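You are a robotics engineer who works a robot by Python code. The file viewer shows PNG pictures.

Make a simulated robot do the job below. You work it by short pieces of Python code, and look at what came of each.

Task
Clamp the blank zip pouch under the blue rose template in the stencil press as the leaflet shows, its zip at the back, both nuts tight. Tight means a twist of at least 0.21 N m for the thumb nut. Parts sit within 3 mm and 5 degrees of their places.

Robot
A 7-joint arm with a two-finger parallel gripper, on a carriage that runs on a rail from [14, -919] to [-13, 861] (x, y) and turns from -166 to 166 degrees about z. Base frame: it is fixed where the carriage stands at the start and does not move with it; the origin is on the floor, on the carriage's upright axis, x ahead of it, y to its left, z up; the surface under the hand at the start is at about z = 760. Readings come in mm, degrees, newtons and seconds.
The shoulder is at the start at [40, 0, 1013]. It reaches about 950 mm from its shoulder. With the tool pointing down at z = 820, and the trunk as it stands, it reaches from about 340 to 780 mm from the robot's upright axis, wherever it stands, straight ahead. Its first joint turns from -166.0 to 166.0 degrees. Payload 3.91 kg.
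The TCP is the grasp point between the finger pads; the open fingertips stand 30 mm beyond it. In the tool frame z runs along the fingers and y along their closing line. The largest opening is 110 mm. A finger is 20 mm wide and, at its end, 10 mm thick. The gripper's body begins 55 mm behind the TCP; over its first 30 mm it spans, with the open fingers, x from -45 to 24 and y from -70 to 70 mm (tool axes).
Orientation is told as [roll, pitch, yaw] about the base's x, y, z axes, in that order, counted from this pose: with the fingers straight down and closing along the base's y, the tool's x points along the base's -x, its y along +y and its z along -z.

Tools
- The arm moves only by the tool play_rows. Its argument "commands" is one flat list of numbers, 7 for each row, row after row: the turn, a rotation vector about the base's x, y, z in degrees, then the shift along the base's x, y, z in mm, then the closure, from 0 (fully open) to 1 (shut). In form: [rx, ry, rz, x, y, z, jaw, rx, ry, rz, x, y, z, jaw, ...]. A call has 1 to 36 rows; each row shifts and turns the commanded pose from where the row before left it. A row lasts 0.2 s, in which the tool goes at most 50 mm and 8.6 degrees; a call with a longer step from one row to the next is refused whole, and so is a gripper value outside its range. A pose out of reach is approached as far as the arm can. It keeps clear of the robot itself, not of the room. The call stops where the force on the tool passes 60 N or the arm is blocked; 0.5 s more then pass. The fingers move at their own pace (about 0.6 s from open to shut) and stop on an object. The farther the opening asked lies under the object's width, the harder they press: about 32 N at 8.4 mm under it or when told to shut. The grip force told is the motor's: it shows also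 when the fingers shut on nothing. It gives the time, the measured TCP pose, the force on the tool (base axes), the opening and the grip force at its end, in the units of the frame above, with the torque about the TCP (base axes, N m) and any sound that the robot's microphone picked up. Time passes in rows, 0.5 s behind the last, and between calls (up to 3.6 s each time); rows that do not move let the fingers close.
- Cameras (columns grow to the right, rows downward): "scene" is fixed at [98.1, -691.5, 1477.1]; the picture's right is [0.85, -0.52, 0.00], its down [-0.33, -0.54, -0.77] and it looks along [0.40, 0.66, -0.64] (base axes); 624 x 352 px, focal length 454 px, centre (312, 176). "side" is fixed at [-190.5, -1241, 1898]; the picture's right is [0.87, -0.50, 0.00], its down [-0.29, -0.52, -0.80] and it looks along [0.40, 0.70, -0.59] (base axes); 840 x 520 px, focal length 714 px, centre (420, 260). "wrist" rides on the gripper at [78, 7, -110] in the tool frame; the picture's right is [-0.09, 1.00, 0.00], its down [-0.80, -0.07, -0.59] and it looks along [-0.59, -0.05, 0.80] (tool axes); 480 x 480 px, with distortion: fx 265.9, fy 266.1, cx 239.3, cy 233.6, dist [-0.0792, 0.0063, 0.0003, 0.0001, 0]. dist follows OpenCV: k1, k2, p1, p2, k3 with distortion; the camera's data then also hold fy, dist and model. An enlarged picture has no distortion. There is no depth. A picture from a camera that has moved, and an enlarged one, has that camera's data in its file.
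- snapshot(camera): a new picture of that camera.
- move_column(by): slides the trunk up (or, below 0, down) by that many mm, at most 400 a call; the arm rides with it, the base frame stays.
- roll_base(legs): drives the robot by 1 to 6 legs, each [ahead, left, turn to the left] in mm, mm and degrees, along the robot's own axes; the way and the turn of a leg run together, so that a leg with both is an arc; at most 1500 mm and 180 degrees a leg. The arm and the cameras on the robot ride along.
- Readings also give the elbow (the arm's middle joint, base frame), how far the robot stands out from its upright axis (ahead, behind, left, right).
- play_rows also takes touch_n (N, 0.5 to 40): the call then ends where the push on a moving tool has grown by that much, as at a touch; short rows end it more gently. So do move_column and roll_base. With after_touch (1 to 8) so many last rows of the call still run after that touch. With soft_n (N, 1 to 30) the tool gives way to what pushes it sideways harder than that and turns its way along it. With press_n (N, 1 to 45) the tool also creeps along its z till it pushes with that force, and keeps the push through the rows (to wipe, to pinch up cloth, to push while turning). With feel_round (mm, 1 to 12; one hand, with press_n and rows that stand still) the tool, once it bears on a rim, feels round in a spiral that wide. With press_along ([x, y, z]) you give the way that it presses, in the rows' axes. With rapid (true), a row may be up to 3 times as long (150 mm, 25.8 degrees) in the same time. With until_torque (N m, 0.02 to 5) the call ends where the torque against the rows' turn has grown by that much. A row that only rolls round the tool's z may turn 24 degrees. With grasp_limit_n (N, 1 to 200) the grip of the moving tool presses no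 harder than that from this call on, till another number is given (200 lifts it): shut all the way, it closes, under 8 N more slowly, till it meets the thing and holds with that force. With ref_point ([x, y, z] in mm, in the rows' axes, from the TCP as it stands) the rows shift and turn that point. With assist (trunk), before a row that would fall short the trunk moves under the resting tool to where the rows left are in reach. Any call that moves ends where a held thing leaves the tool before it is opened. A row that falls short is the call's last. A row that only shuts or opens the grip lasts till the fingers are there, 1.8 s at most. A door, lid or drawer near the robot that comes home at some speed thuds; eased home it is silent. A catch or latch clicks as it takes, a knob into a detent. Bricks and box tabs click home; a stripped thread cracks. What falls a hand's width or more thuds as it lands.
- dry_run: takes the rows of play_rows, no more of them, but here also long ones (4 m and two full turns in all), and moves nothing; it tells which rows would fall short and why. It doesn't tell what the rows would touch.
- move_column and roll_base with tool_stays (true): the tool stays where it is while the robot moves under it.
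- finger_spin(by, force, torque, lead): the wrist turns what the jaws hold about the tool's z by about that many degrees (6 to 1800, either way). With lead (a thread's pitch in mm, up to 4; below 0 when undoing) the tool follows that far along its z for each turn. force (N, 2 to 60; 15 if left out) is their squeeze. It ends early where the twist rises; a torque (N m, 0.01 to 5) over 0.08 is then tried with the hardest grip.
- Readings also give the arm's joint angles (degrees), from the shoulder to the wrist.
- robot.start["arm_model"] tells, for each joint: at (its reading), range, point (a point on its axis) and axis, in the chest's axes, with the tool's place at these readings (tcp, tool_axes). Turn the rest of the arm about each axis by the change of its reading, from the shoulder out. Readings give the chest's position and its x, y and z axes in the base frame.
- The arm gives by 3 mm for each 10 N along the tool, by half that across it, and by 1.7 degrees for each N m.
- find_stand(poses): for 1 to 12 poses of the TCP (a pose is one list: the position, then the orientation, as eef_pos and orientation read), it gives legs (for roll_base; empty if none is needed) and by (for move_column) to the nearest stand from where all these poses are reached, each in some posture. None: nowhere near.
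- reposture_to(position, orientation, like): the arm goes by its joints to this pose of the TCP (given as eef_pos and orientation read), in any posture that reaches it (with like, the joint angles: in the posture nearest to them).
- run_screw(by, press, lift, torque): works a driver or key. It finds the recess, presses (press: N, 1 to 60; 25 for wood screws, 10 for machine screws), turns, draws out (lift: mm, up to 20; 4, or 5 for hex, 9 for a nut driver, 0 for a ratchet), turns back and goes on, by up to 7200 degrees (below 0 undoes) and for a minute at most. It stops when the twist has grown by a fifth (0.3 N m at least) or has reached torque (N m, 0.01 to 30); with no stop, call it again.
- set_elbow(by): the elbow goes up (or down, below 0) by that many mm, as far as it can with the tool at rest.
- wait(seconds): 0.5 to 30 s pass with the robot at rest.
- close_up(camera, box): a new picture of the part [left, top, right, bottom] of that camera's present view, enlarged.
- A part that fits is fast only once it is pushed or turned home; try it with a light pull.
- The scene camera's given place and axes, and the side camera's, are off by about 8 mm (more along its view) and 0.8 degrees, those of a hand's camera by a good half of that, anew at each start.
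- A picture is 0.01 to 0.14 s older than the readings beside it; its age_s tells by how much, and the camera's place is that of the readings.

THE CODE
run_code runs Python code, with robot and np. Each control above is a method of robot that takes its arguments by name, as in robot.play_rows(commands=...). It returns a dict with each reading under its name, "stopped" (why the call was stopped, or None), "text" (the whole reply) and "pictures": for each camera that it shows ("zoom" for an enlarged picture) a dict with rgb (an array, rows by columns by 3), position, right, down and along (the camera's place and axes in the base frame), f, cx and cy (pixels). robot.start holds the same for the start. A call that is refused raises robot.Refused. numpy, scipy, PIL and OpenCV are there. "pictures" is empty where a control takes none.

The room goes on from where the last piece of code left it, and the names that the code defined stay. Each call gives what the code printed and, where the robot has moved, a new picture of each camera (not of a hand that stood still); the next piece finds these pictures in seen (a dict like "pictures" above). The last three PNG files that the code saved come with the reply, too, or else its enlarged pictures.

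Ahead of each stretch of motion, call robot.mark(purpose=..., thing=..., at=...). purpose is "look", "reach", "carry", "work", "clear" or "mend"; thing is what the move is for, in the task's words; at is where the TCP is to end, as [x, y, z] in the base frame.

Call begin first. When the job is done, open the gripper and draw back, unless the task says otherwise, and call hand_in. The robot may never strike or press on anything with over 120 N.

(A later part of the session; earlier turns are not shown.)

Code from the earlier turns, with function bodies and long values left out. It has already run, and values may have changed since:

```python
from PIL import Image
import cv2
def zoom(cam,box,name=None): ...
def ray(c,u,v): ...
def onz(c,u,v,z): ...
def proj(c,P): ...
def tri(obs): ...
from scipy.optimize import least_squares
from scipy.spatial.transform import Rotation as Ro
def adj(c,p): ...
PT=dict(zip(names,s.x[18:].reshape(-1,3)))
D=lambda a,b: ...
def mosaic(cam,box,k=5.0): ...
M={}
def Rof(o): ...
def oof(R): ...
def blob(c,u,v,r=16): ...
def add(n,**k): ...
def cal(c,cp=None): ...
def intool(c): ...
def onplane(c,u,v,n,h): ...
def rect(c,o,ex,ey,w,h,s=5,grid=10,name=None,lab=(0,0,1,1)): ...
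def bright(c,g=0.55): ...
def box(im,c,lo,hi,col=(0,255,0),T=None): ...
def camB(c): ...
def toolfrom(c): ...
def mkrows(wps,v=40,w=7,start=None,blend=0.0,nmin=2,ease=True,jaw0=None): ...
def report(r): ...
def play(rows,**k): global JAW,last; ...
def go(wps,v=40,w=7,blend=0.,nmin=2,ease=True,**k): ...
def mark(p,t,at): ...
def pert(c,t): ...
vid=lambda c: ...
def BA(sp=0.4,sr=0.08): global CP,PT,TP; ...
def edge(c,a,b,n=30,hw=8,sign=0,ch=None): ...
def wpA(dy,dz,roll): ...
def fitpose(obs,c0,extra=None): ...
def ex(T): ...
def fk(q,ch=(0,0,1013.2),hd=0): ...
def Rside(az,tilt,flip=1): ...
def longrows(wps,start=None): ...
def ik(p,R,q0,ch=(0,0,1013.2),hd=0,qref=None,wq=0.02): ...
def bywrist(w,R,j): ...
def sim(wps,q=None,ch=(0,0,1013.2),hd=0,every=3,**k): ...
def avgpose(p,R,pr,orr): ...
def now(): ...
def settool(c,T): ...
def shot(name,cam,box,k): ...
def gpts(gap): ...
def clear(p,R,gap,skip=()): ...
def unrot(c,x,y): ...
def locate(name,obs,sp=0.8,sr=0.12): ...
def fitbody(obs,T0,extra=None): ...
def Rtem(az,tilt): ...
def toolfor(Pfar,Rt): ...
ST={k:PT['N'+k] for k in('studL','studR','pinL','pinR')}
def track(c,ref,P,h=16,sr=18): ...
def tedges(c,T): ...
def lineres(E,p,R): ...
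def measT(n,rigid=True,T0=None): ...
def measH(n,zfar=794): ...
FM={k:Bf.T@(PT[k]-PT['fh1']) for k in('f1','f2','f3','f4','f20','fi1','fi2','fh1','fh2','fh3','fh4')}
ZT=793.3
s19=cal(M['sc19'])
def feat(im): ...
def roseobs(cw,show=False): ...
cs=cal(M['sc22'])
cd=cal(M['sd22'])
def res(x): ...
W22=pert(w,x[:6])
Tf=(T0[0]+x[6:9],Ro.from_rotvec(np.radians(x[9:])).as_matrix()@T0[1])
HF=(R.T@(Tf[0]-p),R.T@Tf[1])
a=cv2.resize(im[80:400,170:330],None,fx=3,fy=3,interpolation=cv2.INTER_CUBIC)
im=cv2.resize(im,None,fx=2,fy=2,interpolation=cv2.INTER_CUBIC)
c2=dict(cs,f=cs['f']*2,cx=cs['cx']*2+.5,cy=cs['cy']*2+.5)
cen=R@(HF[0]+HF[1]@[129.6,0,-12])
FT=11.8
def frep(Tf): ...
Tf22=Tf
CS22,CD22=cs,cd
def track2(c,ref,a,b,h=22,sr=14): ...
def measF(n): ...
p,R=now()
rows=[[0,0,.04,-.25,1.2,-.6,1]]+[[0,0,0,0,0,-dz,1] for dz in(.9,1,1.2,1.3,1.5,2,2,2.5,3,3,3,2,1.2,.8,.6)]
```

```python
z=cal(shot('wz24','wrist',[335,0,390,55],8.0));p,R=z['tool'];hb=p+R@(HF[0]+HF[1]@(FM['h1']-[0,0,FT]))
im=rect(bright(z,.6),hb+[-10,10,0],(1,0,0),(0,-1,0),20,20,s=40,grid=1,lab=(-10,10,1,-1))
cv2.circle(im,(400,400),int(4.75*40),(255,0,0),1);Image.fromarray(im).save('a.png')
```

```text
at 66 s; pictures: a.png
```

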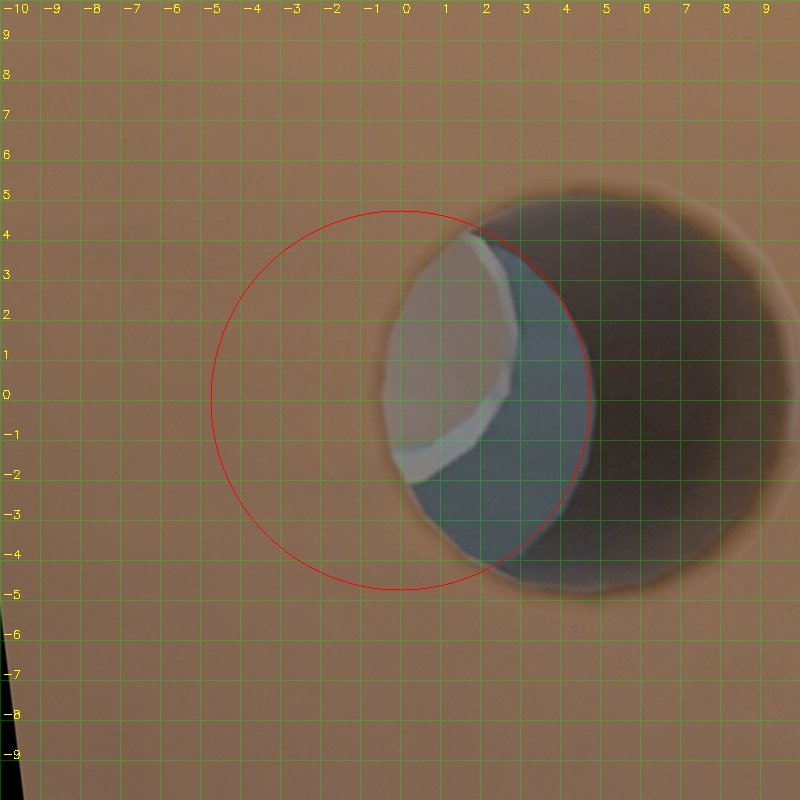

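```python
p,R=now();cen=R@(HF[0]+HF[1]@[129.6,0,-12])
mark('carry','press frame',p+[0,1.6,-22.5])
rows=[[0,0,.12,-.05,1.6,.3,1],[0,0,0,0,0,-.3,1]]+[[0,0,0,0,0,-dz,1] for dz in(.9,1.2,1.5,2,2,2.5,3,3,2.6,2,1.2,.8,.6)]
play(rows,touch_n=4,ref_point=[float(x) for x in cen])
o=measF(25)
```

```text
stopped: stopped in row 13: the force on the tool changed by as much as was asked; the commanded pose now lies on the row's line, as far along as the tool got | t 68.8 | pose [343.14  40.59 826.54] [ -0.01   0.04 -89.21] | read [342.3, 40.0, 827.4] [0.0, 0.1, -89.2] 
  F [-0.4, 0.1, 1.2] M [-0.16, 0.09, -0.07] gap 16.6 grip 31.9 q [-6.3, 27.1, -44.9, 140.0, 44.7, 27.2, 60.3]
   ["joints allow a turn about the tool's z of: [140.0, -340.0]", "stopped in row 13: the force on the tool changed by as much as was asked; the commanded pose now lies on the row's line, as far along as the tool got"]
[ 0.75  1.04 -1.77  0.1  -0.08 -0.04] [  0.1  -1.3  -0.1   0.2   0.2  -0.1   0.9   0.8 -25.4 -17.8   0.3   1.   26.7 -14.5   0.3   0.9   0.8   1.   -1.8   0.8  -0.7  -0.3]
[ -0.24   0.25 -89.06]
h1 [  0.17   0.79 -21.02]
h2 [ -0.22   0.46 -14.52]
h3 [  0.26   0.38 -22.21]
h4 [  0.53   0.73 -15.75]
at 69 s; pictures: scene, wrist, side, a.png, b.png
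```

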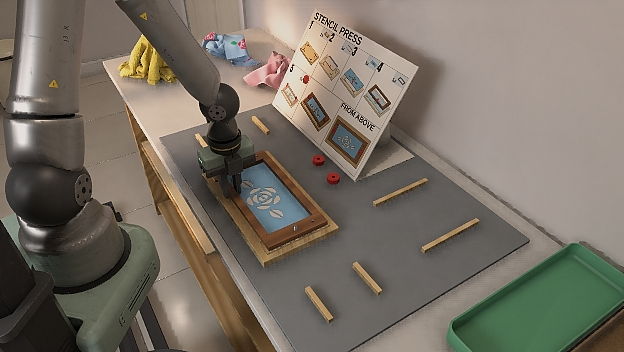

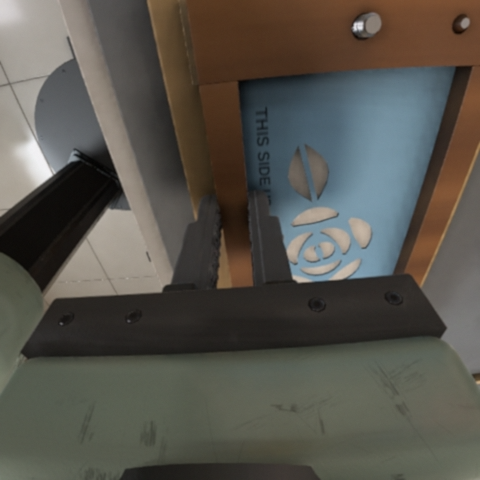

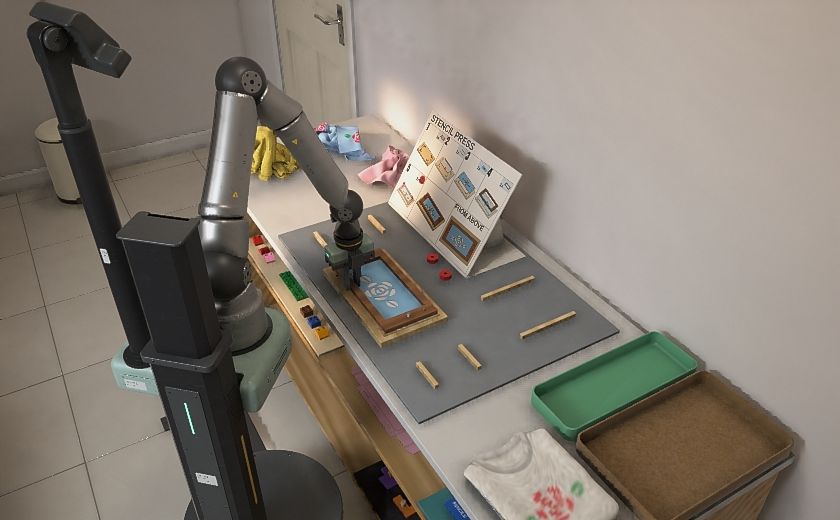

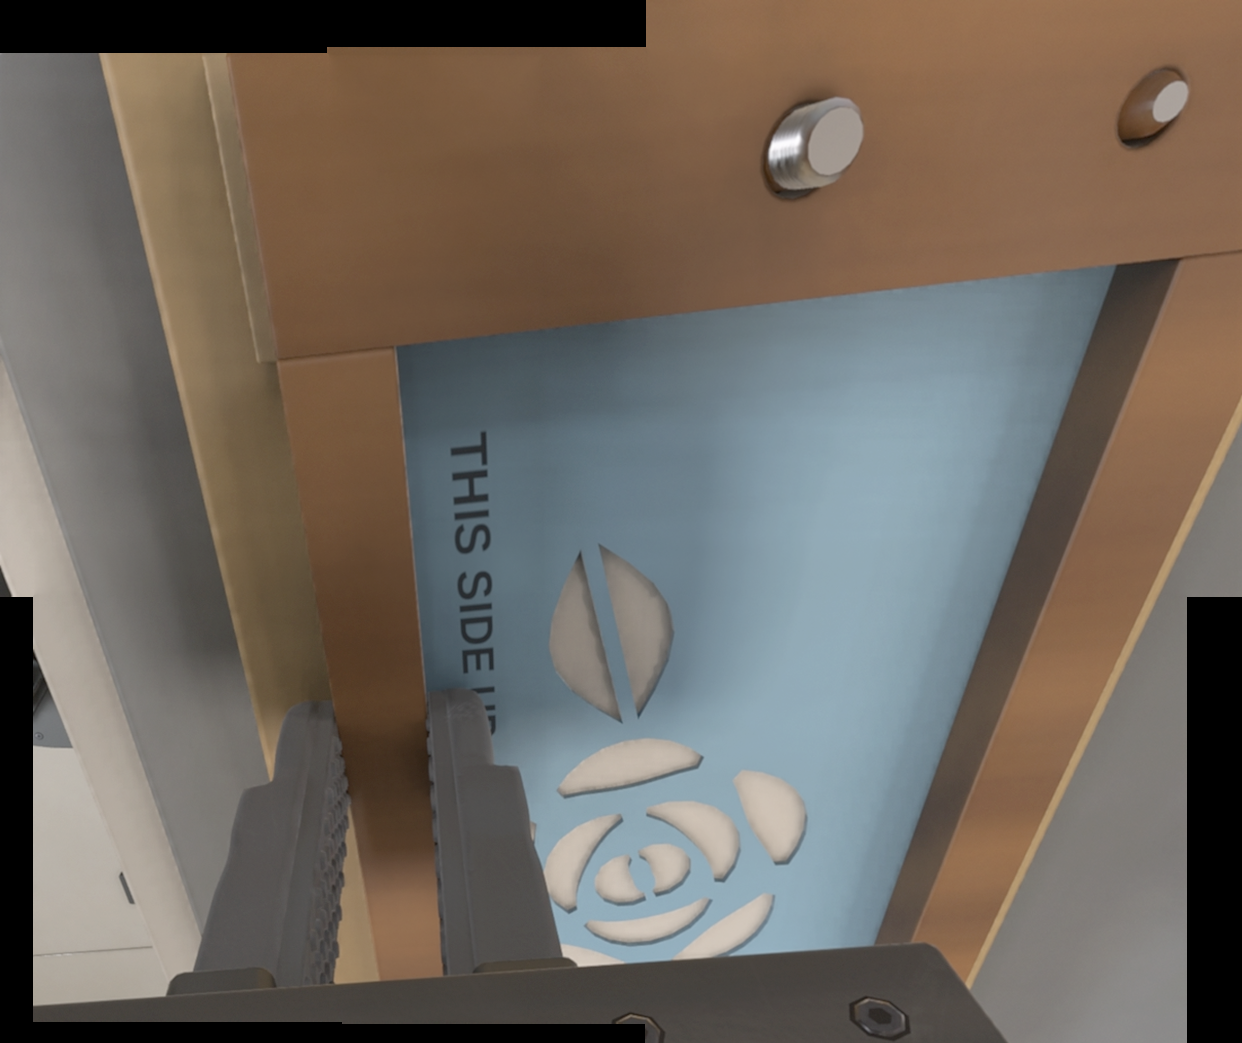

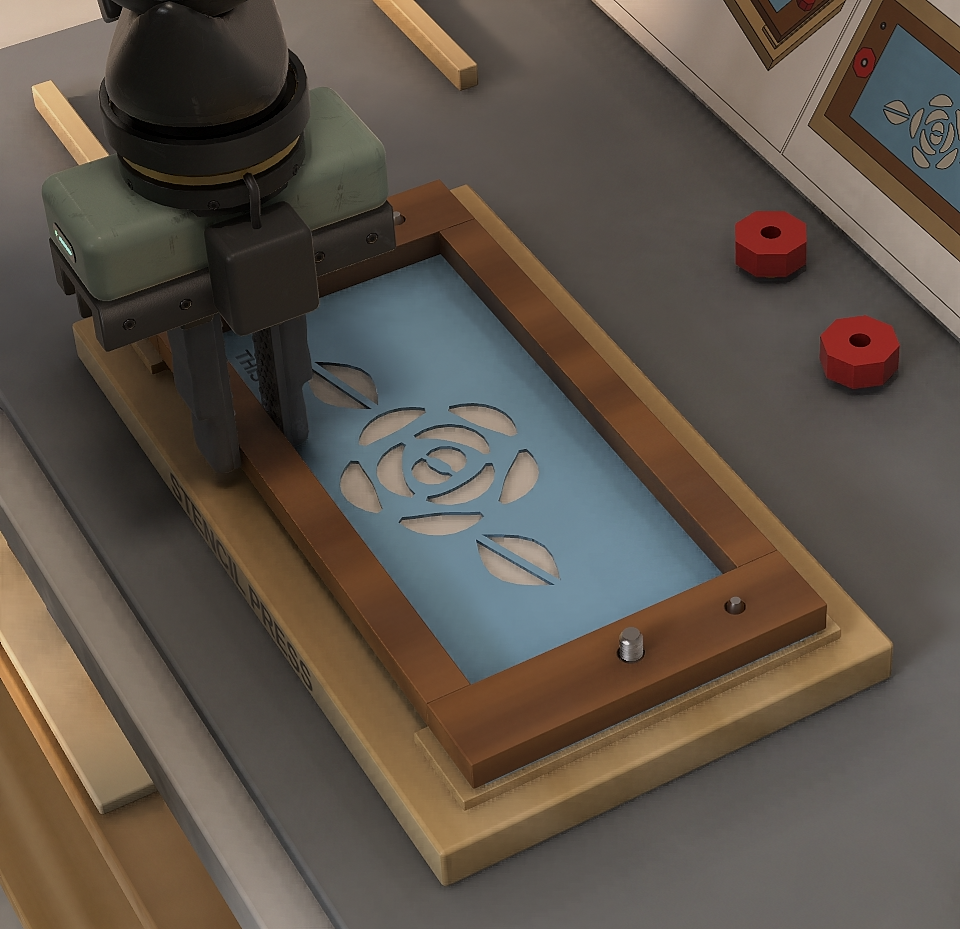

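```python
c6=pert(cal(M['w6']),TP[6]);c0=pert(cal(M['w0']),TP[0]);ims=[]
for k in('nutL','nutR'):
    ims.append(np.hstack([rect(bright(c,.7),PT[k]+[-22,22,0],(1,0,0),(0,-1,0),44,44,s=12,grid=11,lab=(-22,22,1,-1)) for c in(c6,c0,s19)]))
Image.fromarray(np.vstack(ims)).save('a.png')
c12=pert(cal(M['w12']),TP[12]);n=PT['nutR']-c12['position'];n[2]=0;n/=np.linalg.norm(n);t=np.cross(n,[0,0,1])
rect(bright(c12,.7),PT['nutR']-20*t+[0,0,790-PT['nutR'][2]],t,(0,0,-1),40,25,s=20,grid=5,lab=(-20,790,1,-1),name='b.png');
```

```text
at 69 s; pictures: a.png, b.png
```

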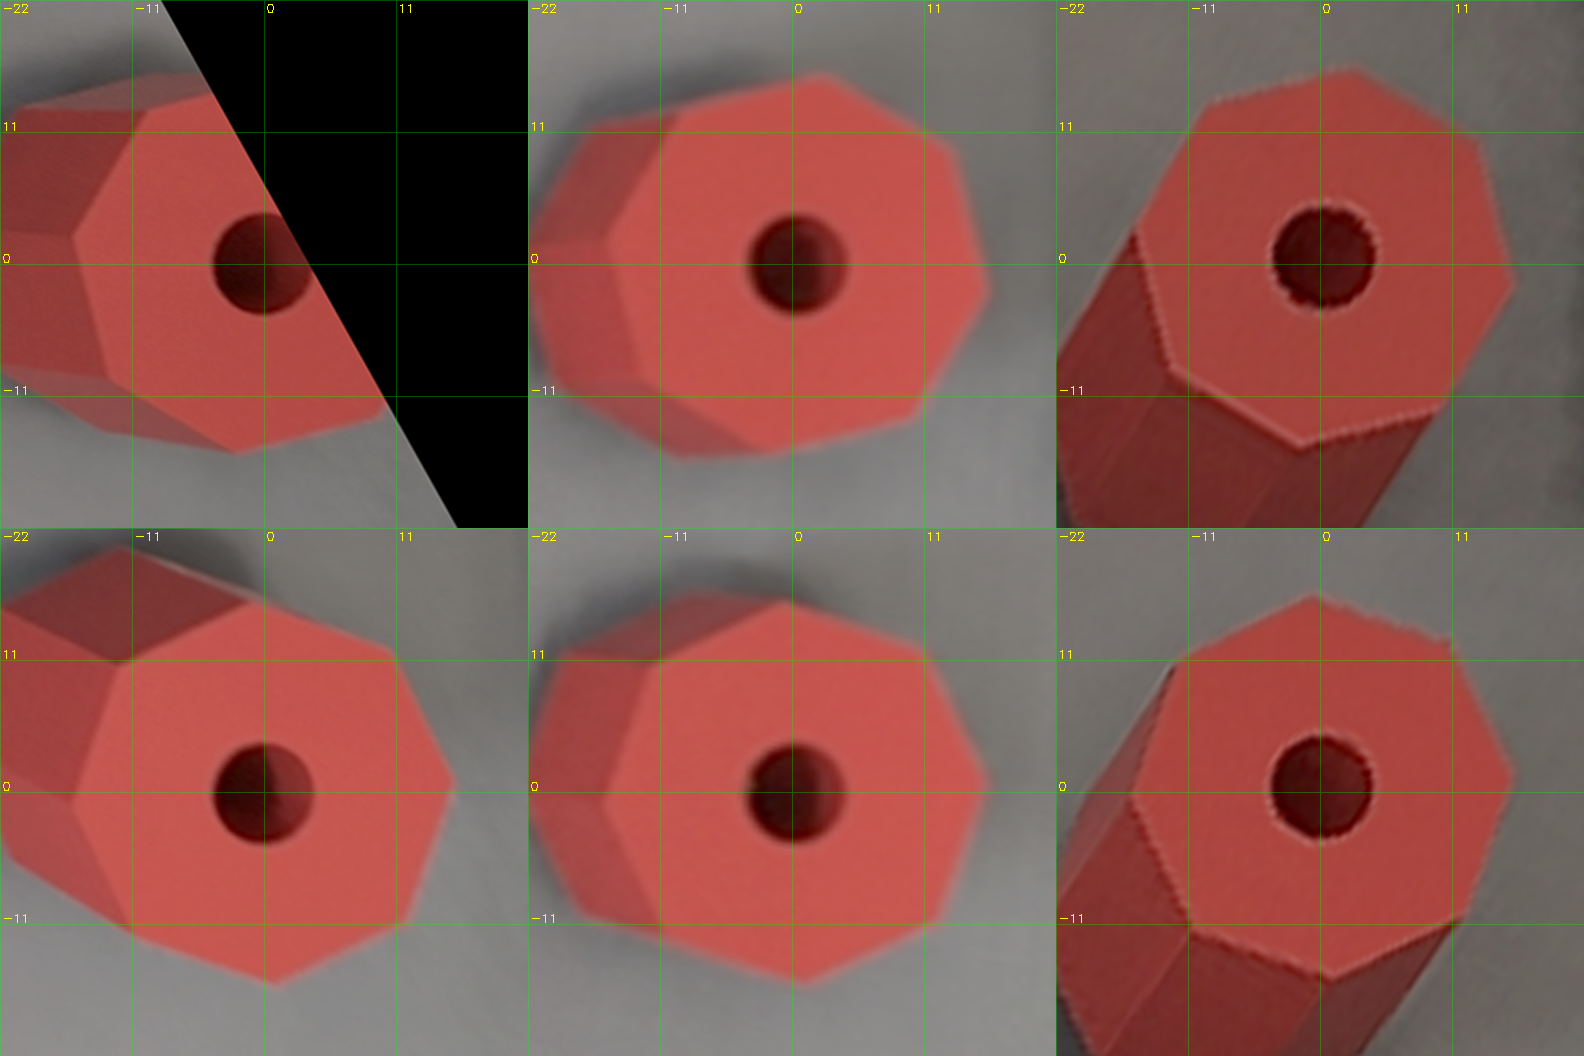

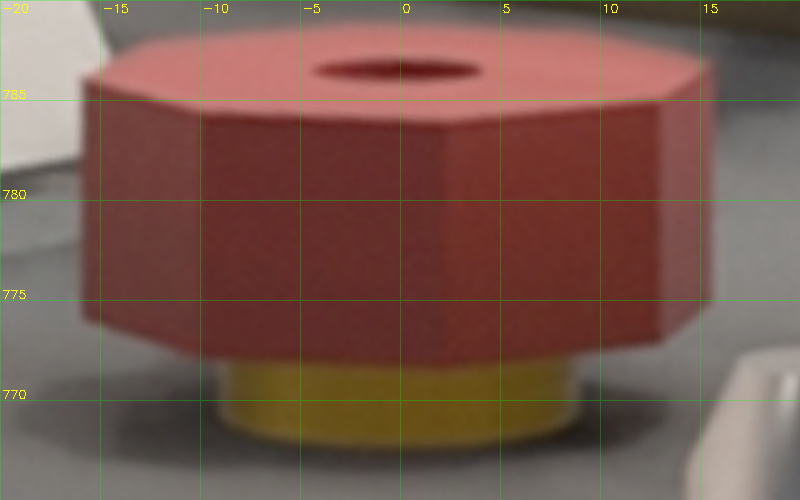

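```python
p,R=now();j=1-30/110
mark('clear','press frame',p+[0,0,40])
play([[0,0,0,0,0,-.5,1],[0,0,0,0,0,0,j]])
p,R=now();Rn=Rof([0,0,-30.5]);tg=PT['nutL']+[0,0,35];j2=1-44/110
mark('reach','left thumb nut',tg)
W=[(p+[0,0,48],R,j),(tg+[-22,-2,42],Rn,j2),(tg,Rn,j2)]
rows,Q=mkrows(W,v=30,w=7,blend=1.0);print([q[0].round().tolist() for q in Q])
l=rows[-1].copy();rows=np.vstack([rows[:-1],np.r_[l[:6]*.65,l[6]],np.r_[l[:6]*.35,l[6]]])
play(rows)
shot('w26','wrist',[160,130,320,290],3.0);Image.fromarray(bright(M['w26'],.7)['rgb']).save('a.png')
shot('sc26','scene',[190,120,350,275],6.0);Image.fromarray(M['sc26']['rgb']).save('b.png')
shot('sd26','side',[315,220,455,352],6.0);Image.fromarray(M['sd26']['rgb']).save('c.png')
```

```text
stopped: None | t 69.8 | pose [343.15  41.2  825.29] [ -0.02   0.04 -89.23] | read [343.2, 41.5, 825.8] [0.0, 0.1, -89.2] 
  F [0.7, 0.6, -0.8] M [-0.02, 0.03, 0.03] gap 30.1 grip 0.0 q [-6.1, 27.2, -44.7, 140.1, 44.9, 27.0, 60.2]
   ["joints allow a turn about the tool's z of: [140.0, -340.0]"]
[[343.0, 41.0, 825.0], [343.0, 41.0, 835.0], [344.0, 41.0, 853.0], [355.0, 42.0, 869.0], [377.0, 44.0, 872.0], [402.0, 47.0, 871.0], [428.0, 49.0, 870.0], [453.0, 51.0, 868.0], [479.0, 53.0, 867.0], [504.0, 56.0, 866.0], [529.0, 58.0, 865.0], [553.0, 60.0, 861.0], [572.0, 62.0, 846.0], [581.0, 63.0, 830.0], [586.0, 63.0, 822.0]]
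stopped: None | t 73.1 | pose [587.49  63.3  819.8 ] [ -0.08   0.03 -30.52] | read [587.0, 63.2, 819.5] [-0.1, 0.1, -30.5] 
  F [0.5, -0.3, 0.8] M [-0.01, -0.03, 0.01] gap 43.3 grip 0.1 q [17.2, 48.0, -29.9, 92.3, 29.9, 48.0, 19.0]
   ["joints allow a turn about the tool's z of: [170.0, -250.0]"]
at 73 s; pictures: scene, wrist, side, a.png, b.png, c.png
```

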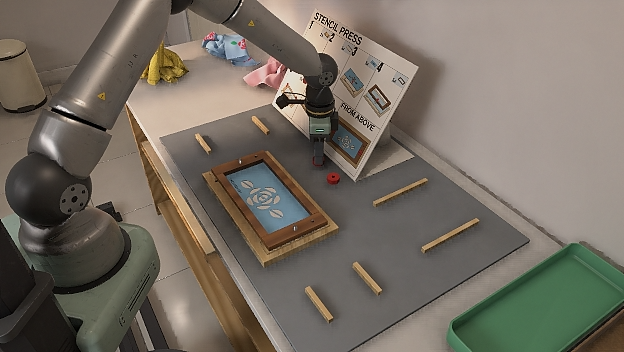

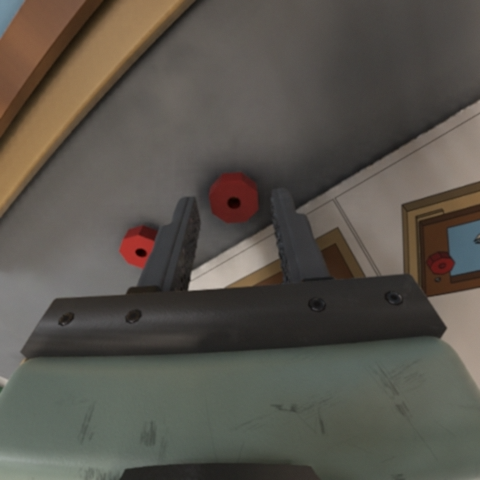

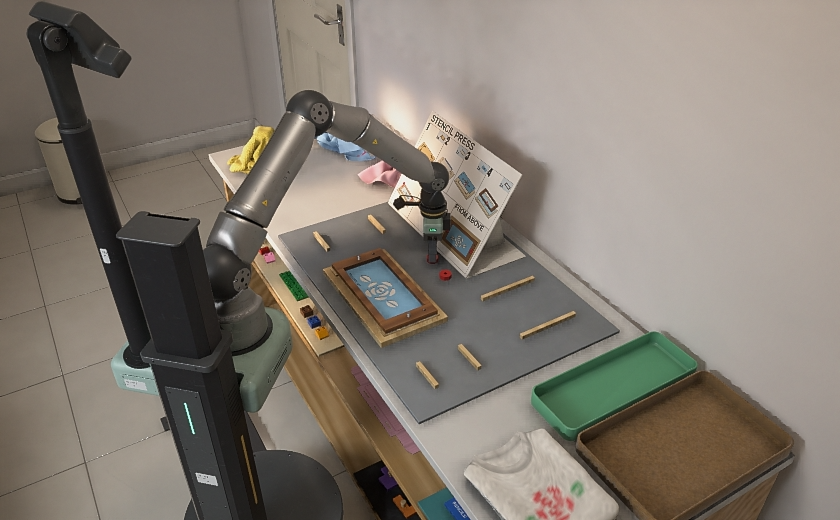

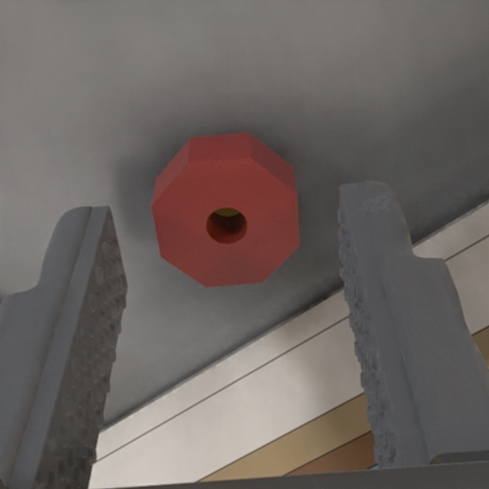

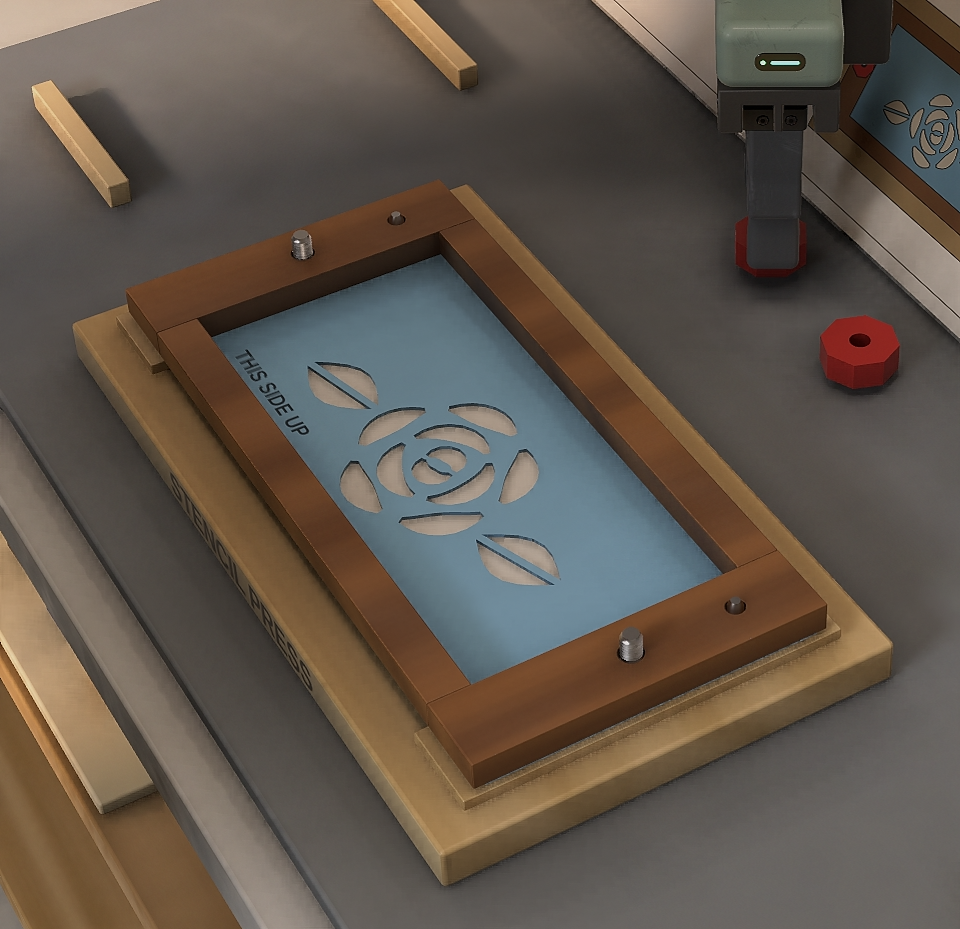

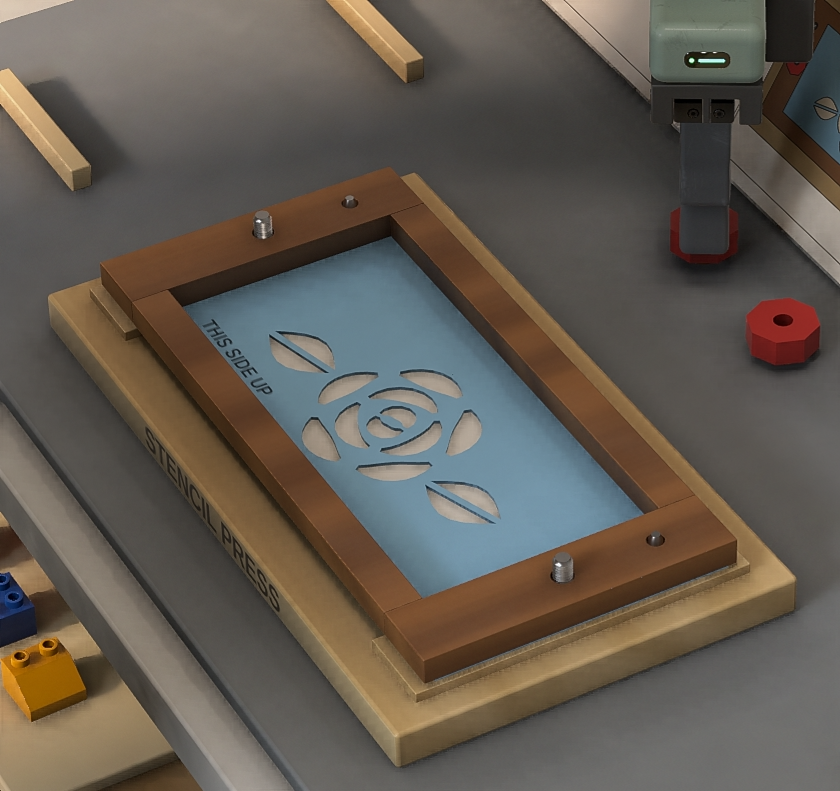

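```python
w=cal(M['w26']);p,R=w['tool'];n=onz(w,226.5,224.5,786.55);print(n,R.T@(n-p))
d=n+[0,0,18.2]-p
mark('reach','left thumb nut',p+d)
r=play([[0,0,0,*(d*[a,a,b]),j2] for a,b in((.5,.25),(.4,.35),(.1,.28),(0,.12))]+[[0,0,0,0,0,0,1]])
def nutin(n):
    w=cal(shot('w%d'%n,'wrist',[195,170,275,250],6.0));return w
w=nutin(27);Image.fromarray(np.hstack([bright(w,.7)['rgb'][:480],cv2.resize(rect(bright(intool(w),.7),(20,-20,18.2),(0,1,0),(-1,0,0),40,40,s=12,grid=5,lab=(-20,20,1,-1)),(480,min(480,w['rgb'].shape[0])))])).save('c.png')
if 26<r['finger_gap']<30.5:
    p,R=now();zg=p[2];SL=np.array([403.7,127.6,815.2]);tg=SL+[0,0,zg-769.7+9]
    mark('carry','left thumb nut',tg)
    rows,Q=mkrows([(p+[-10,3,70],Rn,1),(tg+[6,-2,16],Rn,1),(tg,Rn,1)],v=28,blend=1.2);print([q[0].round().tolist() for q in Q])
    l=rows[-1].copy();rows=np.vstack([rows[:-1],np.r_[l[:6]*.65,l[6]],np.r_[l[:6]*.35,l[6]]]);play(rows)
    shot('w28','wrist',[90,90,390,300],3.0);Image.fromarray(bright(M['w28'],.7)['rgb']).save('a.png')
    shot('sc28','scene',[190,120,350,275],6.0);shot('sd28','side',[315,220,455,352],6.0)
    Image.fromarray(cv2.resize(np.hstack([M['sc28']['rgb'][:380,100:500],M['sd28']['rgb'][:380,60:460]]),None,fx=2,fy=2,interpolation=cv2.INTER_CUBIC)).save('b.png')
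```

```text
[586.38  63.37 786.55] [ 0.98 -0.45 33.26]
stopped: None | t 74.8 | pose [582.85  62.41 806.01] [  0.23   0.   -30.64] | read [582.4, 62.6, 806.0] [0.2, 0.0, -30.7] 
  F [-0.6, 0.2, 0.0] M [0.04, 0.02, -0.02] gap 28.5 grip 32.0 q [17.7, 48.8, -28.9, 93.3, 30.8, 45.8, 18.1]
   ["joints allow a turn about the tool's z of: [170.0, -250.0]"]
[[583.0, 62.0, 806.0], [582.0, 63.0, 815.0], [579.0, 64.0, 832.0], [573.0, 65.0, 855.0], [561.0, 70.0, 870.0], [541.0, 77.0, 876.0], [516.0, 86.0, 876.0], [492.0, 95.0, 876.0], [467.0, 104.0, 876.0], [443.0, 113.0, 876.0], [420.0, 122.0, 873.0], [407.0, 127.0, 869.0], [404.0, 128.0, 861.0]]
stopped: None | t 77.6 | pose [403.82 128.23 861.68] [ -0.18  -0.08 -30.62] | read [403.9, 127.9, 861.3] [-0.2, -0.1, -30.6] 
  F [-0.1, 0.4, 0.2] M [-0.02, 0.02, 0.01] gap 28.5 grip 31.3 q [-5.3, 26.8, -34.5, 124.1, 25.4, 36.1, 31.2]
   ["joints allow a turn about the tool's z of: [180.0, -280.0]"]
at 78 s; pictures: scene, wrist, side, c.png, a.png, b.png
```

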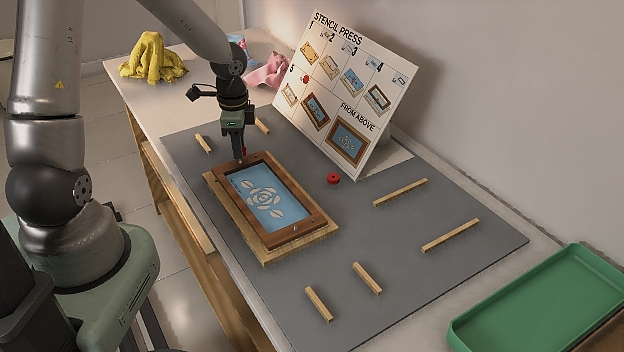

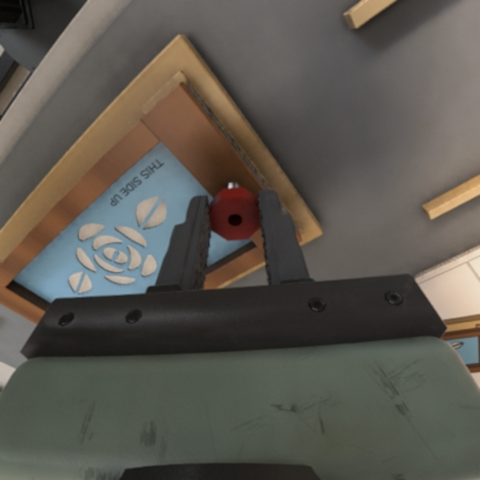

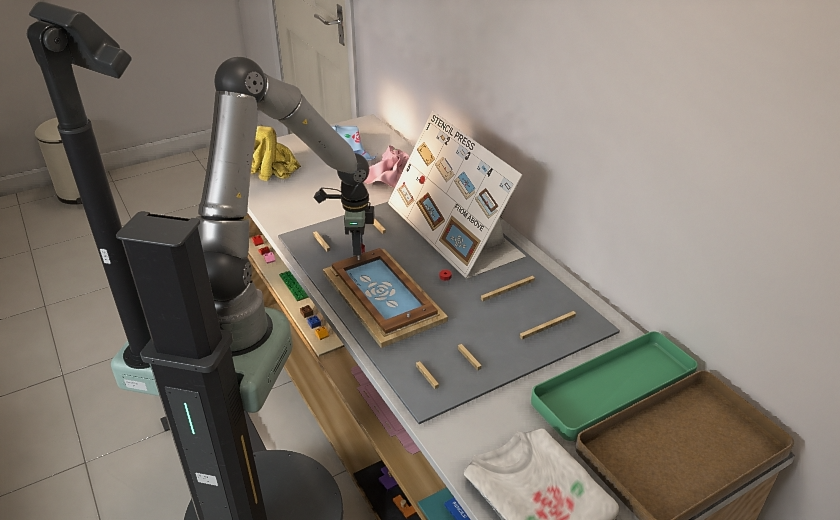

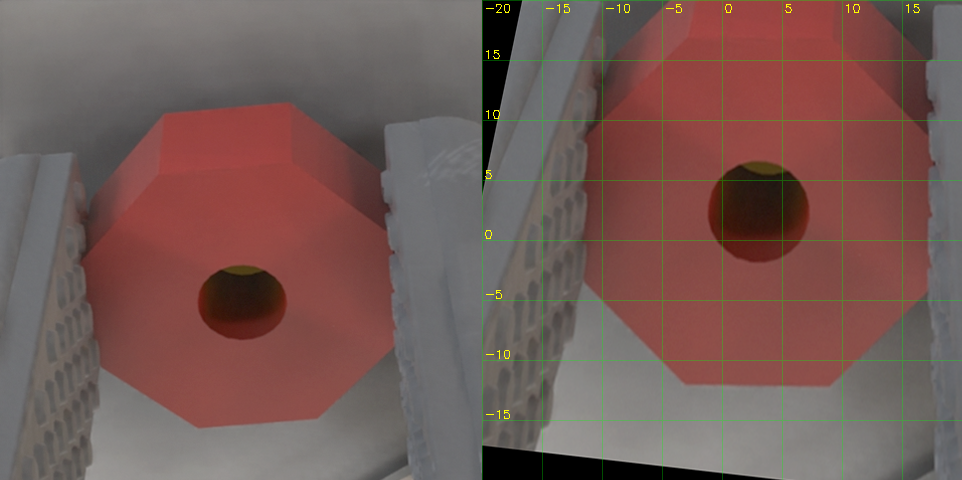

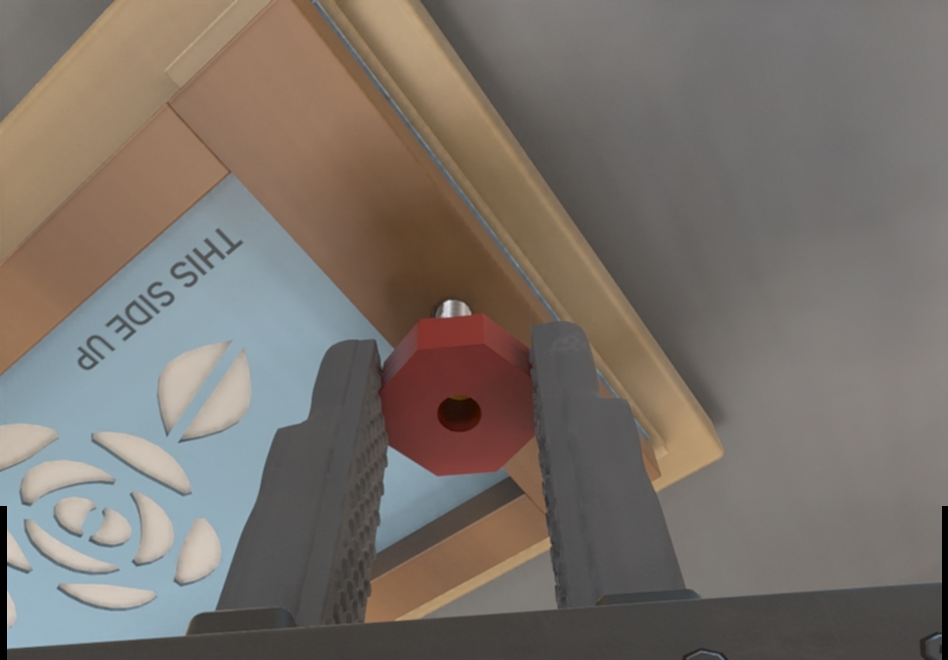

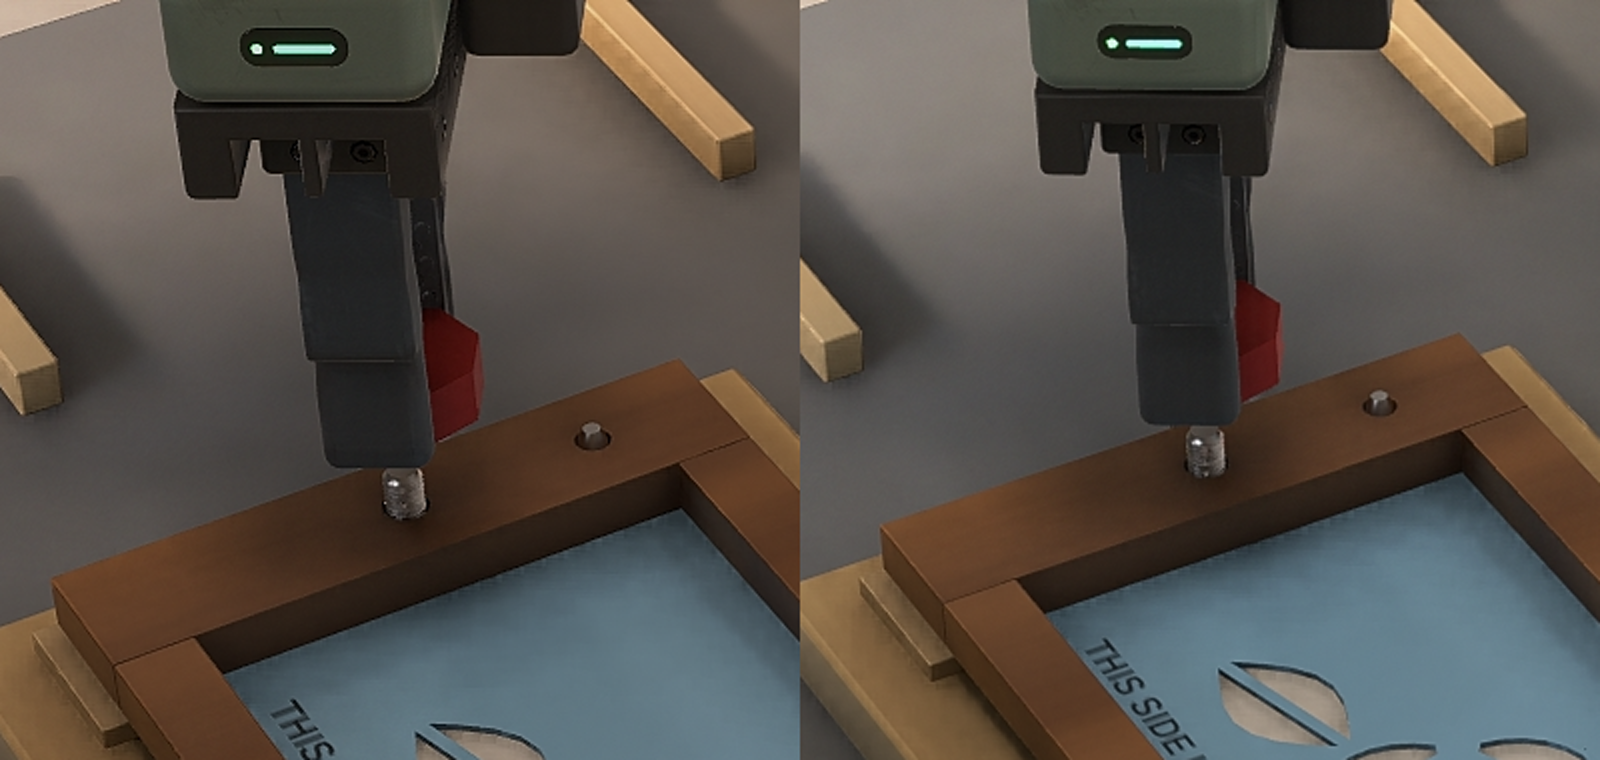

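```python
def octfit(wraw,z0=19):
    c=intool(wraw);g=c['rgb'].astype(float);q=proj(c,[-1,0,z0]).astype(int)
    red=g[...,0];lev=np.median(red[q[1]+45:q[1]+70,q[0]-30:q[0]+30]);m=(cv2.GaussianBlur(red,(0,0),1)<lev*.8).astype(np.uint8);n,lab=cv2.connectedComponents(m);m=lab==lab[q[1],q[0]]
    yy,xx=np.nonzero(m);return onz(c,xx.mean(),yy.mean(),z0),m.sum()
zn=M['w27']['tool'][0][2]-786.55;print(zn,octfit(M['w27'],zn),onz(intool(M['w27']),242,302,zn),onz(intool(M['w28']),459.5,413,zn))
NH=onz(intool(M['w27']),242,302,zn)
w=cal(M['w28']);s26=cal(M['sc26']);d26=cal(M['sd26']);ZF=805.3
J={k:(onz(s26,*a,ZF)+onz(d26,*b,ZF))/2 for k,a,b in(('j1',(158,333),(133,302)),('j2',(197,318),(169,290)),('f1',(126,289),(100,263)),('f4',(441,180),(391,167)))};print(J)
ob=[o for o in roseobs(w) if o[0][0]>380]
c=locate('w28',ob+[(J['j1'],(168,103)),(J['j2'],(231,172))]);p,R=c['tool'];print(p,oof(R))
nb=p+R@(NH+[0,0,17]);print('nut bottom',nb,'stud',SL,onz(s26,301,234,815.2),onz(d26,262.5,214.5,815.2))
im=bright(M['w28'],.7)['rgb'];im=cv2.resize(im,None,fx=4,fy=4,interpolation=cv2.INTER_CUBIC)
def ring(im,c,P,r,k,col,n=40,a0=0):
    a=np.radians(a0)+np.arange(n)*2*np.pi/n;q=(proj(c,np.array(P)+r*np.stack([np.cos(a),np.sin(a),0*a],1))+.5)*k-.5
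    cv2.polylines(im,[(q*16).astype(np.int32)],True,col,1,cv2.LINE_AA,4)
ring(im,c,[SL[0],SL[1],ZF],4,4,(0,255,0));ring(im,c,p+R@NH,4.2,4,(0,255,255));ring(im,c,p+R@NH,16,4,(0,255,255),8,-8)
a=im[1100:2000,1450:2250]
im=cv2.resize(bright(M['sc28'],.7)['rgb'][:330,:450],None,fx=5,fy=5,interpolation=cv2.INTER_CUBIC);s=cal(M['sc28'])
for dz in(0,12): ring(im,s,p+R@(NH+[0,0,dz]),16,5,(0,255,255),8,-8)
ring(im,s,[SL[0],SL[1],ZF],4,5,(0,255,0));ring(im,s,SL,3,5,(0,255,0))
Image.fromarray(np.hstack([a,im[550:1450,1100:1900]])).save('a.png')
```

```text
19.456953973693317 (array([-2.76, -0.09, 19.46]), np.int64(5219)) [-2.76 -0.06 19.46] [-2.77  0.05 19.46]
{'j1': array([334.77, 110.29, 805.3 ]), 'j2': array([351.38, 110.75, 805.3 ]), 'f1': array([334.09, 142.26, 805.3 ]), 'f4': array([473.64, 143.53, 805.3 ])}
corr [ 0.92  0.83 -0.89  0.09  0.    0.09] res [ 1.29 -0.58  0.06 -0.35 -0.02 -0.08 -0.03  0.17 -0.95  0.4   0.41  0.1 ]
[404.74 129.06 860.79] [ -0.11  -0.03 -30.53]
nut bottom [407.07 127.53 824.34] stud [403.7 127.6 815.2] [403.91 127.39 815.2 ] [403.76 127.05 815.2 ]
at 78 s; pictures: a.png
```

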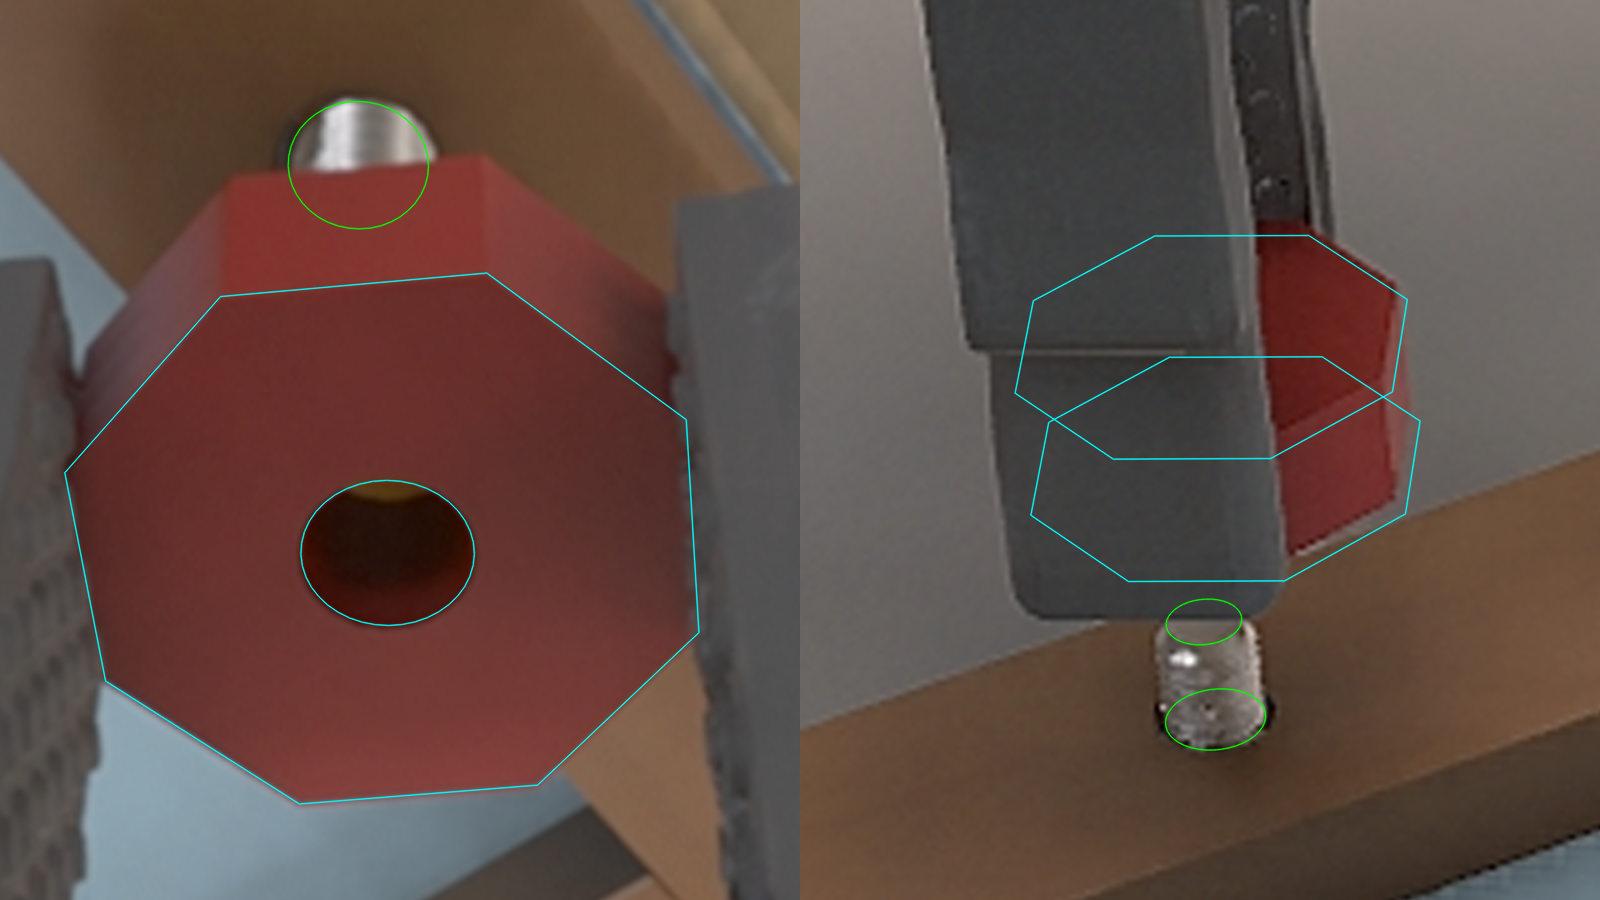

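```python
NH=onz(intool(M['w27']),242,302,18.3);print(NH)
p,R=now()
mark('carry','left thumb nut',p+[-2.9,0,-11])
rows=[[0,0,0,-1.5,0,-2,1],[0,0,0,-1.4,0,-3,1]]+[[0,0,0,0,0,-dz,1] for dz in(2.5,1.5,1,.8,.8,.8,.8,.8,.8)]
play(rows,touch_n=3)
def measN(n,S,refs,NH,a0,box):
    w=cal(shot('w%d'%n,'wrist',[90,90,390,300],3.0));s=cal(shot('sc%d'%n,'scene',[190,120,350,275],6.0))
    p,R=w['tool']
    ob=[(P,)+track(w,REFN,P,h=24,sr=22)[:1] for P in refs]
    c=locate('w%d'%n,ob);p,R=c['tool'];nb=p+R@(NH+[0,0,17]);print('tool',p,oof(R),'nut bottom - stud',nb-S)
    im=cv2.resize(bright(s,.6)['rgb'],None,fx=5,fy=5,interpolation=cv2.INTER_CUBIC)
    for dz in(0,12): ring(im,s,p+R@(NH+[0,0,dz]),16,5,(0,255,255),8,oof(R)[2]+22.5)
    ring(im,s,[S[0],S[1],ZF],4,5,(0,255,0));q=(proj(s,S)*5).astype(int)
    Image.fromarray(im[q[1]-450:q[1]+250,q[0]-400:q[0]+400]).save('b.png');Image.fromarray(bright(w,.7)['rgb']).save('a.png')
    return c
REFN=c;refsL=[J['j1'],J['j2']]+[onz(c,*uv,ZT) for uv in((237,345),(175,438),(205,262),(190,487))]
c=measN(29,SL,refsL,NH,0,0)
```

```text
[-2.01  0.02 18.3 ]
stopped: stopped in row 10: the force on the tool changed by as much as was asked; the commanded pose now lies on the row's line, as far along as the tool got | t 80.0 | pose [401.94 128.21 850.11] [ -0.13  -0.06 -30.54] | read [402.1, 128.0, 849.5] [-0.1, 0.0, -30.5] 
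  F [0.3, 0.6, 0.1] M [0.01, 0.02, 0.0] gap 28.5 grip 31.3 q [-4.3, 27.9, -33.2, 124.7, 26.8, 34.4, 30.0]
   ["joints allow a turn about the tool's z of: [180.0, -280.0]", "stopped in row 10: the force on the tool changed by as much as was asked; the commanded pose now lies on the row's line, as far along as the tool got"]
corr [ 0.73  0.73 -0.93  0.07 -0.    0.03] res [-0.15  0.21  0.25  0.12 -0.29  0.35  0.39 -0.45 -0.13 -0.21  0.4  -0.33]
tool [402.68 128.93 849.18] [ -0.07  -0.02 -30.51] nut bottom - stud [ 0.71  0.29 -1.32]
at 80 s; pictures: scene, wrist, side, b.png, a.png
```

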